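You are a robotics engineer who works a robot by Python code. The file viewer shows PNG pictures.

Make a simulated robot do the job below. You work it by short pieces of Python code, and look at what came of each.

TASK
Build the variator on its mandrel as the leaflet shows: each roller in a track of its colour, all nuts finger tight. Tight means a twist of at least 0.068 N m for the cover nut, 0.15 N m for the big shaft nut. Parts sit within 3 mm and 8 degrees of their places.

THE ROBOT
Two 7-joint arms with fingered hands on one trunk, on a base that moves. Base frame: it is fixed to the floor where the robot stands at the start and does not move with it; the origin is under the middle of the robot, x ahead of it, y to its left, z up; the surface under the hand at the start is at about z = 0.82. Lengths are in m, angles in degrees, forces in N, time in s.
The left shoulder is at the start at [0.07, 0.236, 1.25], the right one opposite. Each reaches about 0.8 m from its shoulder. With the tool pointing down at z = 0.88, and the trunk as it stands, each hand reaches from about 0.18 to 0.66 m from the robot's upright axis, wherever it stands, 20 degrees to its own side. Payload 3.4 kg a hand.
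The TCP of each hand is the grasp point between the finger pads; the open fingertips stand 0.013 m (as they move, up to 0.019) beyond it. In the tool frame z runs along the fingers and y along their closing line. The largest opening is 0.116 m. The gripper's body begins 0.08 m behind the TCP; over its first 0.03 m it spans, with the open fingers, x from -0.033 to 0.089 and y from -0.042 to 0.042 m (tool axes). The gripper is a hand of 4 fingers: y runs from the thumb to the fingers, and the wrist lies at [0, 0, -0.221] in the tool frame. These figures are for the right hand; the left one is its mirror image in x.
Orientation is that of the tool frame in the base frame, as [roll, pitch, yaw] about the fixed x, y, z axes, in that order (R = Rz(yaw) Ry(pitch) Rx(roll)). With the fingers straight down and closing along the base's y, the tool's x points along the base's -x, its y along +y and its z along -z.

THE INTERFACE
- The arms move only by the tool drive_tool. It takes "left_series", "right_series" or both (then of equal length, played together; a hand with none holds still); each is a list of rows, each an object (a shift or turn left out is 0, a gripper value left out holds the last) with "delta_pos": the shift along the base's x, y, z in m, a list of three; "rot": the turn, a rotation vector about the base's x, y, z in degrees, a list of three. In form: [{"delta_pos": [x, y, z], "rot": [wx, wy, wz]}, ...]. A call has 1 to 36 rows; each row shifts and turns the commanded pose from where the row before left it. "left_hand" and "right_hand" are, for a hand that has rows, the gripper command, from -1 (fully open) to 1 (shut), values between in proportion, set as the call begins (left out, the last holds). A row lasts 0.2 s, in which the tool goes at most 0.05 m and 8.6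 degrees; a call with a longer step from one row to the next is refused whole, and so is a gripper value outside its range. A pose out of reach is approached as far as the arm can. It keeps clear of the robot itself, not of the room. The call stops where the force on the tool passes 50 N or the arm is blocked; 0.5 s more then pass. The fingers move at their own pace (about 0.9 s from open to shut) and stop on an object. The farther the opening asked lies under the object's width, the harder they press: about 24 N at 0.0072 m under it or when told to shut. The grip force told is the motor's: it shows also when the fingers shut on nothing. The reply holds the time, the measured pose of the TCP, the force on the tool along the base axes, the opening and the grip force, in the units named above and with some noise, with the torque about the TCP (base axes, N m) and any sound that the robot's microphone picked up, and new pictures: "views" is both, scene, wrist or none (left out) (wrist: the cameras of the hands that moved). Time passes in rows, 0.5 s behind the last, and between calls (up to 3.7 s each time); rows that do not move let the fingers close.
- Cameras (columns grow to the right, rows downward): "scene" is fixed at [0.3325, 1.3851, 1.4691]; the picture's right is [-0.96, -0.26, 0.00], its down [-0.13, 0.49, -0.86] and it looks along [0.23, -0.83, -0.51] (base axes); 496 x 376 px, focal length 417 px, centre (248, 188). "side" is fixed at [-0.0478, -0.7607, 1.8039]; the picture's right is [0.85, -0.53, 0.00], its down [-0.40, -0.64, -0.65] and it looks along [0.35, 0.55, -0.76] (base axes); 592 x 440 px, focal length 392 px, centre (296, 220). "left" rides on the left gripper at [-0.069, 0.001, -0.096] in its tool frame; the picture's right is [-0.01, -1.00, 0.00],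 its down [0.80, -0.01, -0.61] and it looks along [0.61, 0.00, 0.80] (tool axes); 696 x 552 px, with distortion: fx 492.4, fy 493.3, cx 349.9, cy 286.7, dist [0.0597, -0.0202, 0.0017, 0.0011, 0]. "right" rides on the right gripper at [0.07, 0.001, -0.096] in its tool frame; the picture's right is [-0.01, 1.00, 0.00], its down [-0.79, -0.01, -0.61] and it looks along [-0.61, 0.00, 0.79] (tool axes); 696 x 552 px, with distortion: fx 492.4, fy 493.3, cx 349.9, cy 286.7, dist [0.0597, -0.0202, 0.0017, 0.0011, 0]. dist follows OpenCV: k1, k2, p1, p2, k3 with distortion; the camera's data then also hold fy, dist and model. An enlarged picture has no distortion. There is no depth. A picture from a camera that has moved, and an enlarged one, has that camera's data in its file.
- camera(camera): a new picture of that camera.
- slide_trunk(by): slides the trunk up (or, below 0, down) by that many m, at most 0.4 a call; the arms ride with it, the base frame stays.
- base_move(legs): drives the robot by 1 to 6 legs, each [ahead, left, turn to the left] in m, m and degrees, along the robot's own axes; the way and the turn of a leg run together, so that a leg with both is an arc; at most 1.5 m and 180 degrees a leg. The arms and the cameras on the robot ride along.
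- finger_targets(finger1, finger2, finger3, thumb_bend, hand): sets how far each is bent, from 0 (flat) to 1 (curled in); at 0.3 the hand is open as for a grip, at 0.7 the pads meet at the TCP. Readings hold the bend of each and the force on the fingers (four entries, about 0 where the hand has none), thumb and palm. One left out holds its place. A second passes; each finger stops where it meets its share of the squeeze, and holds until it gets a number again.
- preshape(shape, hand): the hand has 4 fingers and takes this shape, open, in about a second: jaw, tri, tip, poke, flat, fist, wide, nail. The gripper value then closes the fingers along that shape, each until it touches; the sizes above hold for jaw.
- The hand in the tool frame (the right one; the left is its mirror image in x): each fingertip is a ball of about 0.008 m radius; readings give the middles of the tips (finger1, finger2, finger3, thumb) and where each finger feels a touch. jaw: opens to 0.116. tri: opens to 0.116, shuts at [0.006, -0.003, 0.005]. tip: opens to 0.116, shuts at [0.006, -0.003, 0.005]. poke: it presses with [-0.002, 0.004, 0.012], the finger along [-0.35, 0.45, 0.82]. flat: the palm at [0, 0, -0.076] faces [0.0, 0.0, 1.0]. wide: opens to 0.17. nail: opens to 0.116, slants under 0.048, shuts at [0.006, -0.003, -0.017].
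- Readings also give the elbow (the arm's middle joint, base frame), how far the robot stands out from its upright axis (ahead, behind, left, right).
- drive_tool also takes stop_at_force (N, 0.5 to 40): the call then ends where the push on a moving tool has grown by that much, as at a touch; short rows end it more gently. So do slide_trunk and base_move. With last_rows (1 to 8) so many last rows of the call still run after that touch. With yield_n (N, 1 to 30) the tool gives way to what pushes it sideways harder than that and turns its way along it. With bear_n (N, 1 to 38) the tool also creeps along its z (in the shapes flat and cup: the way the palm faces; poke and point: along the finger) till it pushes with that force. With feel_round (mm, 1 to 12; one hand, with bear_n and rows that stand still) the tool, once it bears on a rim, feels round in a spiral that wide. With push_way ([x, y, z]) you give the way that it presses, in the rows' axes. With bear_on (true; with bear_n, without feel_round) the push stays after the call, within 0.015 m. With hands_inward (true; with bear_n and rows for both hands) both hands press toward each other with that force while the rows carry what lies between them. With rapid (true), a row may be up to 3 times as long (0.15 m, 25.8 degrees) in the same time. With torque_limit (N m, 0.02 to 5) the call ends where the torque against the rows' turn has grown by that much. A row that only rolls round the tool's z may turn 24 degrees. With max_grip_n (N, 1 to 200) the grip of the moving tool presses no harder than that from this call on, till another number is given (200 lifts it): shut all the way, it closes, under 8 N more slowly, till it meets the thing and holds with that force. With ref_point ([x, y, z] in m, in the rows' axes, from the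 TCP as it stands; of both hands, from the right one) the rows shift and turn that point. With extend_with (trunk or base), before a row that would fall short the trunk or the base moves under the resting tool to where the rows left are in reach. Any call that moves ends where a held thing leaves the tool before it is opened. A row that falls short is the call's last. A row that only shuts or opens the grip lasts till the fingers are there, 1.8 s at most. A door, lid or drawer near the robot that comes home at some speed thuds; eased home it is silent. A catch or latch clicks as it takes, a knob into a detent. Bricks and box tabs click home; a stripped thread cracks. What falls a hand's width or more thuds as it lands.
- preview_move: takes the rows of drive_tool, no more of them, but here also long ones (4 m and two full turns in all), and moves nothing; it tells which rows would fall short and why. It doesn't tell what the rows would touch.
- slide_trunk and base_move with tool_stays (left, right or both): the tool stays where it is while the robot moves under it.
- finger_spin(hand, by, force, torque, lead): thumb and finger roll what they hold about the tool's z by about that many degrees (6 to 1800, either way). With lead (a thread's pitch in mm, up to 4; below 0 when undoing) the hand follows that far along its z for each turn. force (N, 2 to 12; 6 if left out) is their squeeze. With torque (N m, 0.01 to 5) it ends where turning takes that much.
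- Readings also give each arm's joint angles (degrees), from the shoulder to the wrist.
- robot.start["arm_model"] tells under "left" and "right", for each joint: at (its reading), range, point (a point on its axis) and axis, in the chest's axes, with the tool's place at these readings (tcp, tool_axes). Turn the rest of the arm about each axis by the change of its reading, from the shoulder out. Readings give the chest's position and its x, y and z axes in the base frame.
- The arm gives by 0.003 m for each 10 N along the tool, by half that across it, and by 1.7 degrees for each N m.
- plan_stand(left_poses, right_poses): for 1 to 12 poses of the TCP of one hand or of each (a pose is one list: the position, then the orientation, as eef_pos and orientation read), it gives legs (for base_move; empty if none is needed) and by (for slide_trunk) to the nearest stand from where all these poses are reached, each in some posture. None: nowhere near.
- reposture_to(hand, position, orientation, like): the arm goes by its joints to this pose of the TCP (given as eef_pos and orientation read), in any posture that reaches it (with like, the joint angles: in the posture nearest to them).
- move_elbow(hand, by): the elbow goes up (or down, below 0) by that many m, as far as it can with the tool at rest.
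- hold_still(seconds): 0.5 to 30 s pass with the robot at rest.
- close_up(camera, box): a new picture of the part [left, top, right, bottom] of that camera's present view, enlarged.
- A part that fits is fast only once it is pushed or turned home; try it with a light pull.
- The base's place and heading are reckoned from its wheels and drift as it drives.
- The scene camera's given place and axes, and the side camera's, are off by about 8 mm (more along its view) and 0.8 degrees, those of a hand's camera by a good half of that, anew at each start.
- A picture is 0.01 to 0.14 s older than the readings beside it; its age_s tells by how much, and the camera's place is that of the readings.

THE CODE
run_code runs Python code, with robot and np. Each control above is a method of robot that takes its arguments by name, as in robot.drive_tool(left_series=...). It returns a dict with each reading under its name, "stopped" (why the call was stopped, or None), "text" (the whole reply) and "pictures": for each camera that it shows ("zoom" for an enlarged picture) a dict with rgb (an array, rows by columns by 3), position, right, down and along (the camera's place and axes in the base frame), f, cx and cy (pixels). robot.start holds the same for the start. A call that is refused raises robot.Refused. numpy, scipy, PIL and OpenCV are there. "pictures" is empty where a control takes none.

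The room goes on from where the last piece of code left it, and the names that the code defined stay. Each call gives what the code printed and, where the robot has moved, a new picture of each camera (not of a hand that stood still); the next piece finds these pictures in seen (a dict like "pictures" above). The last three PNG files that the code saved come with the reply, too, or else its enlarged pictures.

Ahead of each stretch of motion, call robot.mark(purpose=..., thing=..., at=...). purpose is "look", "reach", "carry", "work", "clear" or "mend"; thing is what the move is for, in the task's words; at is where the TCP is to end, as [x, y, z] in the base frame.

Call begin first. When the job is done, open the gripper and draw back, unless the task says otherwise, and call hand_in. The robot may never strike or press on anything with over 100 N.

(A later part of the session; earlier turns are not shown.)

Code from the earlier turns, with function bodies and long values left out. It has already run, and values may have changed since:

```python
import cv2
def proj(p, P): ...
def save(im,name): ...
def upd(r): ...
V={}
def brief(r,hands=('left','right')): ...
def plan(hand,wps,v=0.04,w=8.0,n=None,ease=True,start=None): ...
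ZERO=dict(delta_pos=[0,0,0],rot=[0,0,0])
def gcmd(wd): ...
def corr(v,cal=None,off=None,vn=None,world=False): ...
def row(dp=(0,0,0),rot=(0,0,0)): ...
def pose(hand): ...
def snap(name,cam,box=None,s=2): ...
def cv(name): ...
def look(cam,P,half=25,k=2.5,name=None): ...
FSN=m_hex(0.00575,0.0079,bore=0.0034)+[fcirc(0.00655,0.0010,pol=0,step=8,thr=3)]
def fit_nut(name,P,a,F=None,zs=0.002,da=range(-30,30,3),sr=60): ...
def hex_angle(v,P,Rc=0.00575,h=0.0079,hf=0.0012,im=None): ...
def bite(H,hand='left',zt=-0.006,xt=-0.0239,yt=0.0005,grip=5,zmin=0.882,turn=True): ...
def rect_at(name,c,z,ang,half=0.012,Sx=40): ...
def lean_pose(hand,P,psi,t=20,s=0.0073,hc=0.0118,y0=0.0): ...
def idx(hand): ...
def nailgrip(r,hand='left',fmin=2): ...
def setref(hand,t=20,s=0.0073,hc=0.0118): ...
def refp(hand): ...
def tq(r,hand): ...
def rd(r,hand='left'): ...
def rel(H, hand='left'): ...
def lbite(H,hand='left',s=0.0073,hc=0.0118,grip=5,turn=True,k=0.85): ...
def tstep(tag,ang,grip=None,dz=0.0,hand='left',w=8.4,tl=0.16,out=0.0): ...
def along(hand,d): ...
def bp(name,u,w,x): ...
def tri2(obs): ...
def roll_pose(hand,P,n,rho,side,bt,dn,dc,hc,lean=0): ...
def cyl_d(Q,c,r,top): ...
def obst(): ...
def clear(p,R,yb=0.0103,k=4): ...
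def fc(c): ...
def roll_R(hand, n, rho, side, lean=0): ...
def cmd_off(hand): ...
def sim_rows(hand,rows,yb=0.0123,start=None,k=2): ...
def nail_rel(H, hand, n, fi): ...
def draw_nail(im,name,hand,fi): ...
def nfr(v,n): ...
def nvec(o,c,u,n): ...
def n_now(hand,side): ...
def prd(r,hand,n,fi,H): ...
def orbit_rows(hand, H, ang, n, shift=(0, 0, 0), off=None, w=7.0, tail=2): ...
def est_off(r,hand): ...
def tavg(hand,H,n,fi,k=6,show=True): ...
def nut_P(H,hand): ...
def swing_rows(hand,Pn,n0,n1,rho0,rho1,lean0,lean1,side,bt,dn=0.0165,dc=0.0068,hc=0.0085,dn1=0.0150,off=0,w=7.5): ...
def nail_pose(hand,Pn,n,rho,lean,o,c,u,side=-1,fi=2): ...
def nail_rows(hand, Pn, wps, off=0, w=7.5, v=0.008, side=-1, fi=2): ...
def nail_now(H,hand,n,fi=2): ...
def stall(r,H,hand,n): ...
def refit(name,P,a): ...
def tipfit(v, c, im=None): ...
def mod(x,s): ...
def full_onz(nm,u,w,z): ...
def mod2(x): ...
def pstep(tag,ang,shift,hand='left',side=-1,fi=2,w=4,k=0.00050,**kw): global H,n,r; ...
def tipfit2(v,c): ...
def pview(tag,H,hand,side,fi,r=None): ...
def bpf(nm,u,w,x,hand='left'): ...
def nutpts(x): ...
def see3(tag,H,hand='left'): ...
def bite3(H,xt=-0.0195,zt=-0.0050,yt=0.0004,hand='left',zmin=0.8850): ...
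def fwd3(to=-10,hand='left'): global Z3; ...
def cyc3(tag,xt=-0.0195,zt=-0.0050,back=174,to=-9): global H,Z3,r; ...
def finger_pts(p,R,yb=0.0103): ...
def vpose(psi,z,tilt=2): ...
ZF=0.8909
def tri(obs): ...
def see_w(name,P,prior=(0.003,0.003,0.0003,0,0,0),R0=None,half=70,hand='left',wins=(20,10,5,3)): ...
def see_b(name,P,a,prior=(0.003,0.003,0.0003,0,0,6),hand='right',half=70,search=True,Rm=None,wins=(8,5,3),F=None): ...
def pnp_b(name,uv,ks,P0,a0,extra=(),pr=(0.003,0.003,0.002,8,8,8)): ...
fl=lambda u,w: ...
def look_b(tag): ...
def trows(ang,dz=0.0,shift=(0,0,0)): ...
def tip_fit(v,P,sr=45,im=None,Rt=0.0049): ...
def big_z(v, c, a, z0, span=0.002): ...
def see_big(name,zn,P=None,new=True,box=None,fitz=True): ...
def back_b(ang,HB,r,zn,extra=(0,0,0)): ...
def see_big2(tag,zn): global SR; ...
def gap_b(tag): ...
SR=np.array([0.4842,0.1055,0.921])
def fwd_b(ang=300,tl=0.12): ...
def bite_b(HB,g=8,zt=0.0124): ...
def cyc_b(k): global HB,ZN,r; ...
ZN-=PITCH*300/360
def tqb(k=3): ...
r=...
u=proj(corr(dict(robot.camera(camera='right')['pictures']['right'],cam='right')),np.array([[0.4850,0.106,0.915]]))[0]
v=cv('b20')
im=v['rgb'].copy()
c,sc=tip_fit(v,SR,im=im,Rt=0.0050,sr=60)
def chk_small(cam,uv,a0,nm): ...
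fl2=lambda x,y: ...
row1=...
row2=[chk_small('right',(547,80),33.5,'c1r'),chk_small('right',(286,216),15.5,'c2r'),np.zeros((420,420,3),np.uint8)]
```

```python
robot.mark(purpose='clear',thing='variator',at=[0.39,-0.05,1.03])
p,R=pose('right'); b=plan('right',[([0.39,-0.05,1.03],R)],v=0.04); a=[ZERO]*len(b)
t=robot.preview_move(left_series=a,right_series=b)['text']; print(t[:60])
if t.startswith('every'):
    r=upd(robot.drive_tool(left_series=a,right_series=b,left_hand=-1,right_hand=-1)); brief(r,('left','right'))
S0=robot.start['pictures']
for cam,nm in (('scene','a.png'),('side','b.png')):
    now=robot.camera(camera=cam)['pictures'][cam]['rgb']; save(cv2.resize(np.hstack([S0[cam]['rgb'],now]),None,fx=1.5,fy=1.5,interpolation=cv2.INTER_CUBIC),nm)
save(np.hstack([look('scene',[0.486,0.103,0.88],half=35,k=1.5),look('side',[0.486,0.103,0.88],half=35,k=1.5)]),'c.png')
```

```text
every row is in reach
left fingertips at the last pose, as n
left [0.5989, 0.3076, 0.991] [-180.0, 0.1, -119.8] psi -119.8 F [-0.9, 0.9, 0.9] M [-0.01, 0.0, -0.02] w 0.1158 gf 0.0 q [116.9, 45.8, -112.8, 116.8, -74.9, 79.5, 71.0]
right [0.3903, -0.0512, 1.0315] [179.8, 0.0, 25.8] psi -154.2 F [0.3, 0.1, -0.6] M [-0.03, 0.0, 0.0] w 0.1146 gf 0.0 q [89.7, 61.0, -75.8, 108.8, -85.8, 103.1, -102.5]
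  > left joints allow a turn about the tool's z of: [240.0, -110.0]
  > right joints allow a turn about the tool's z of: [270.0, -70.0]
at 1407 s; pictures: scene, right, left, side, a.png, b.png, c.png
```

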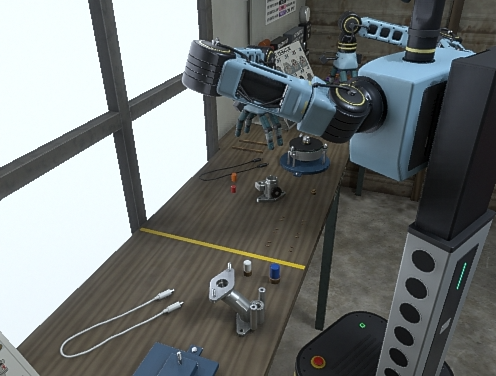

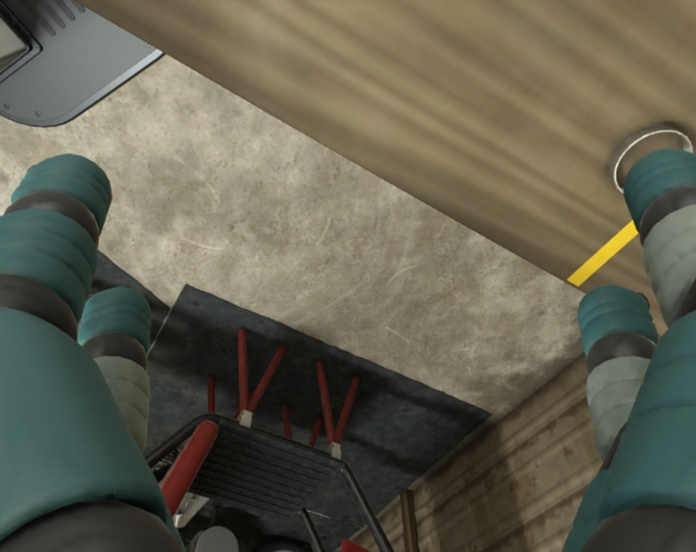

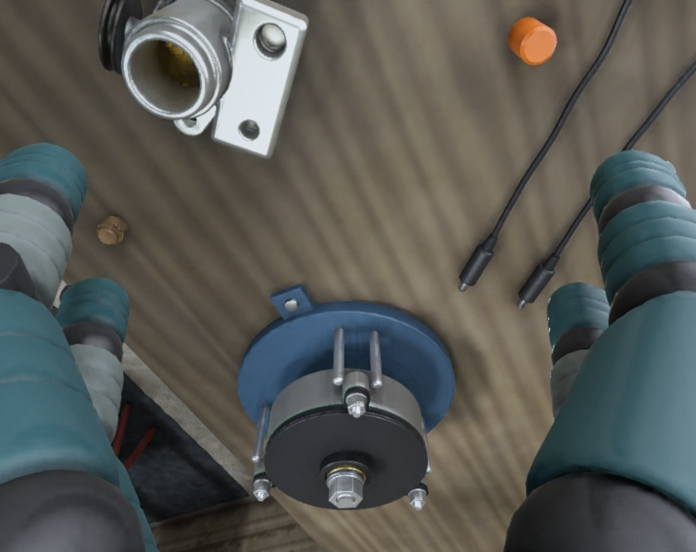

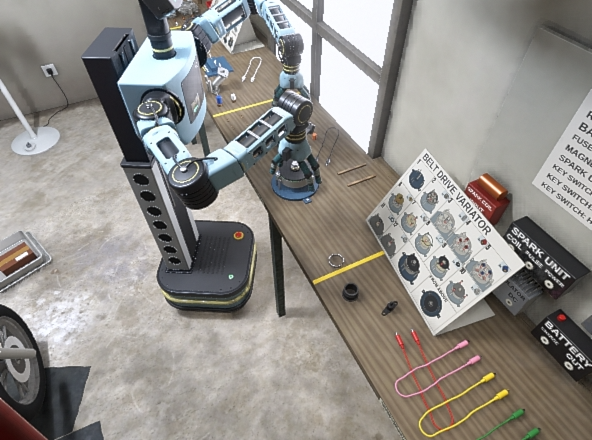

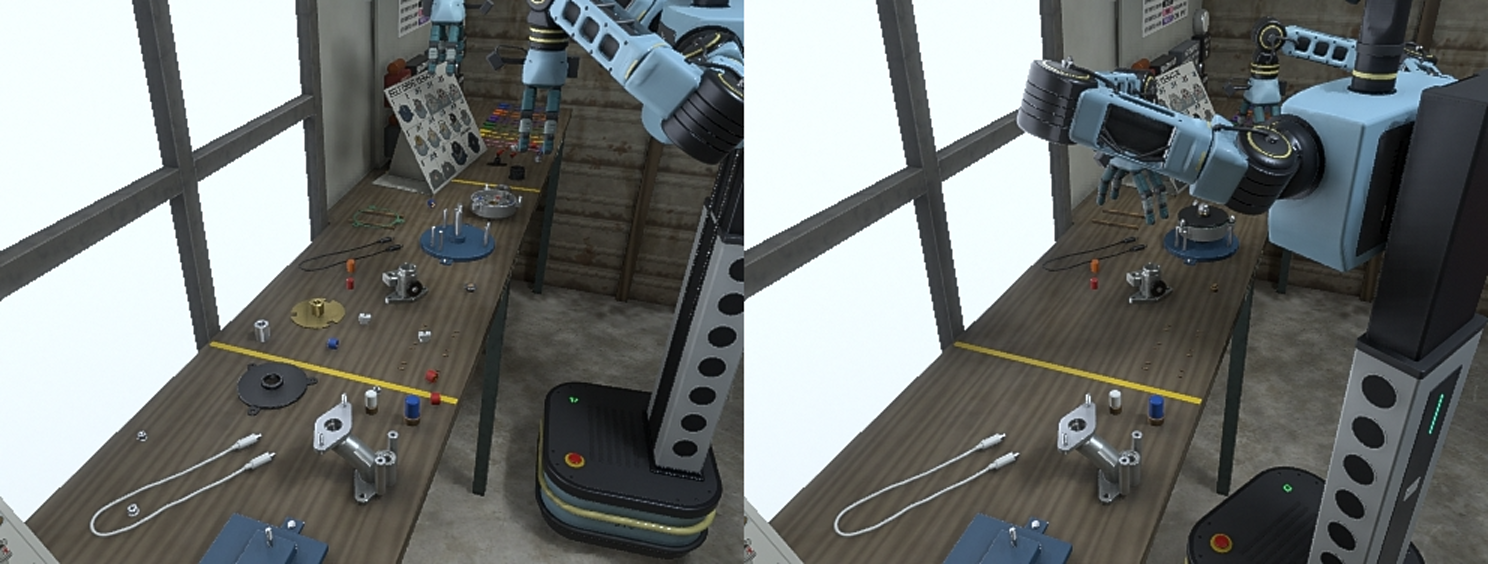

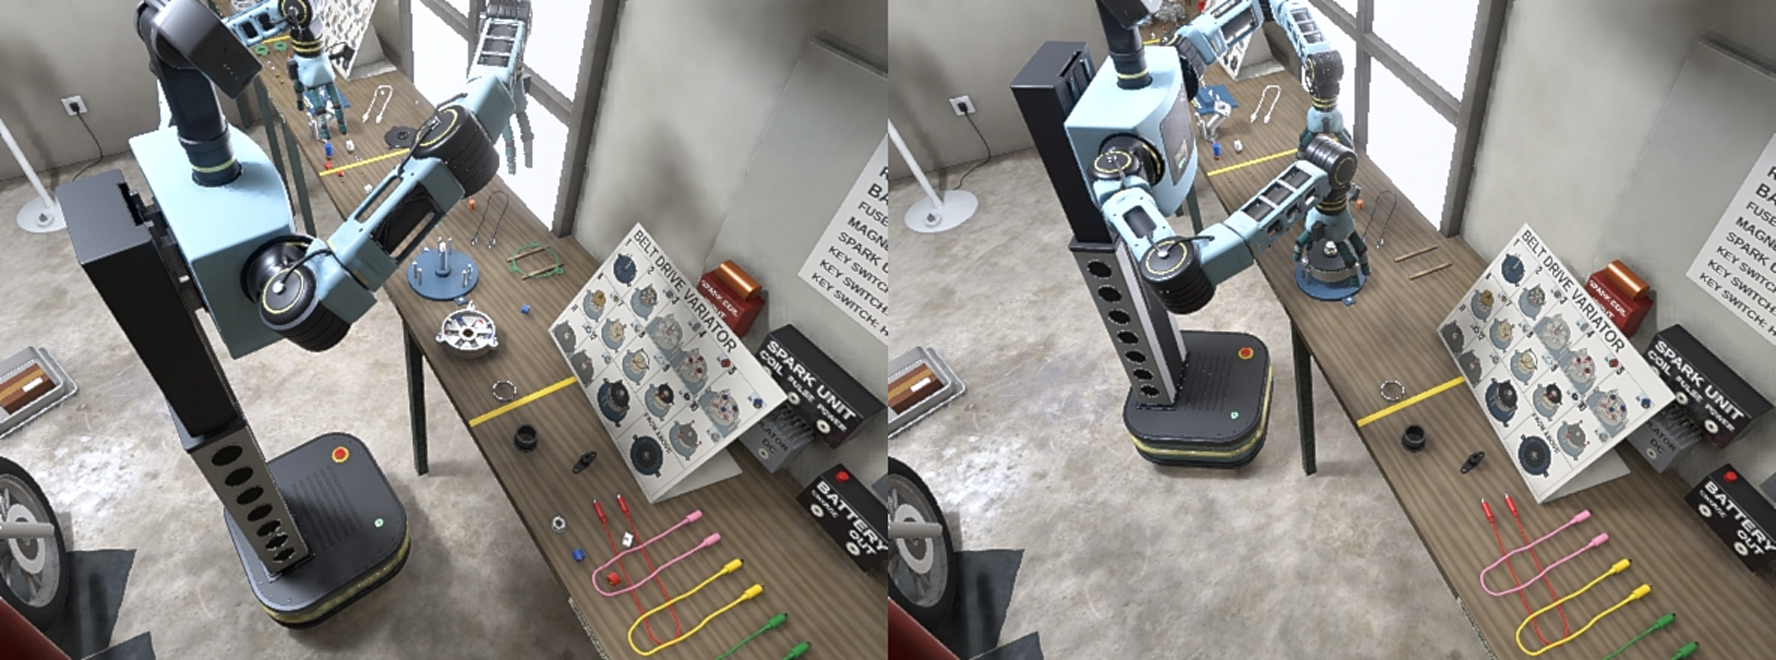

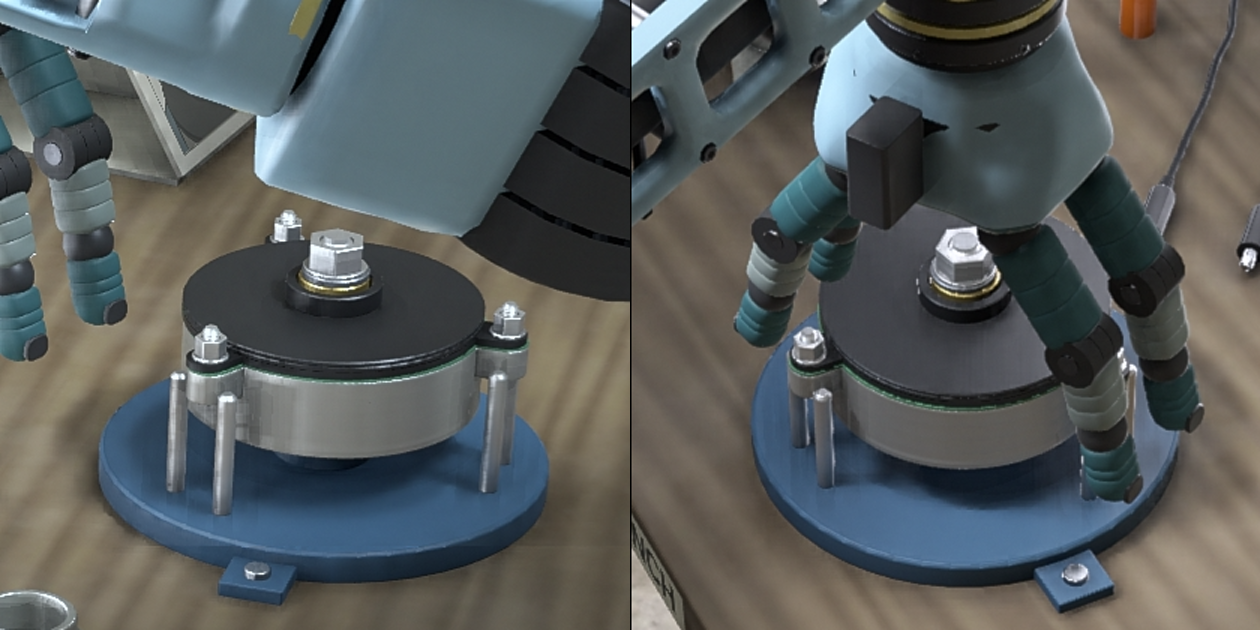

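Request:
hand_in()

```text
Handed in.
```

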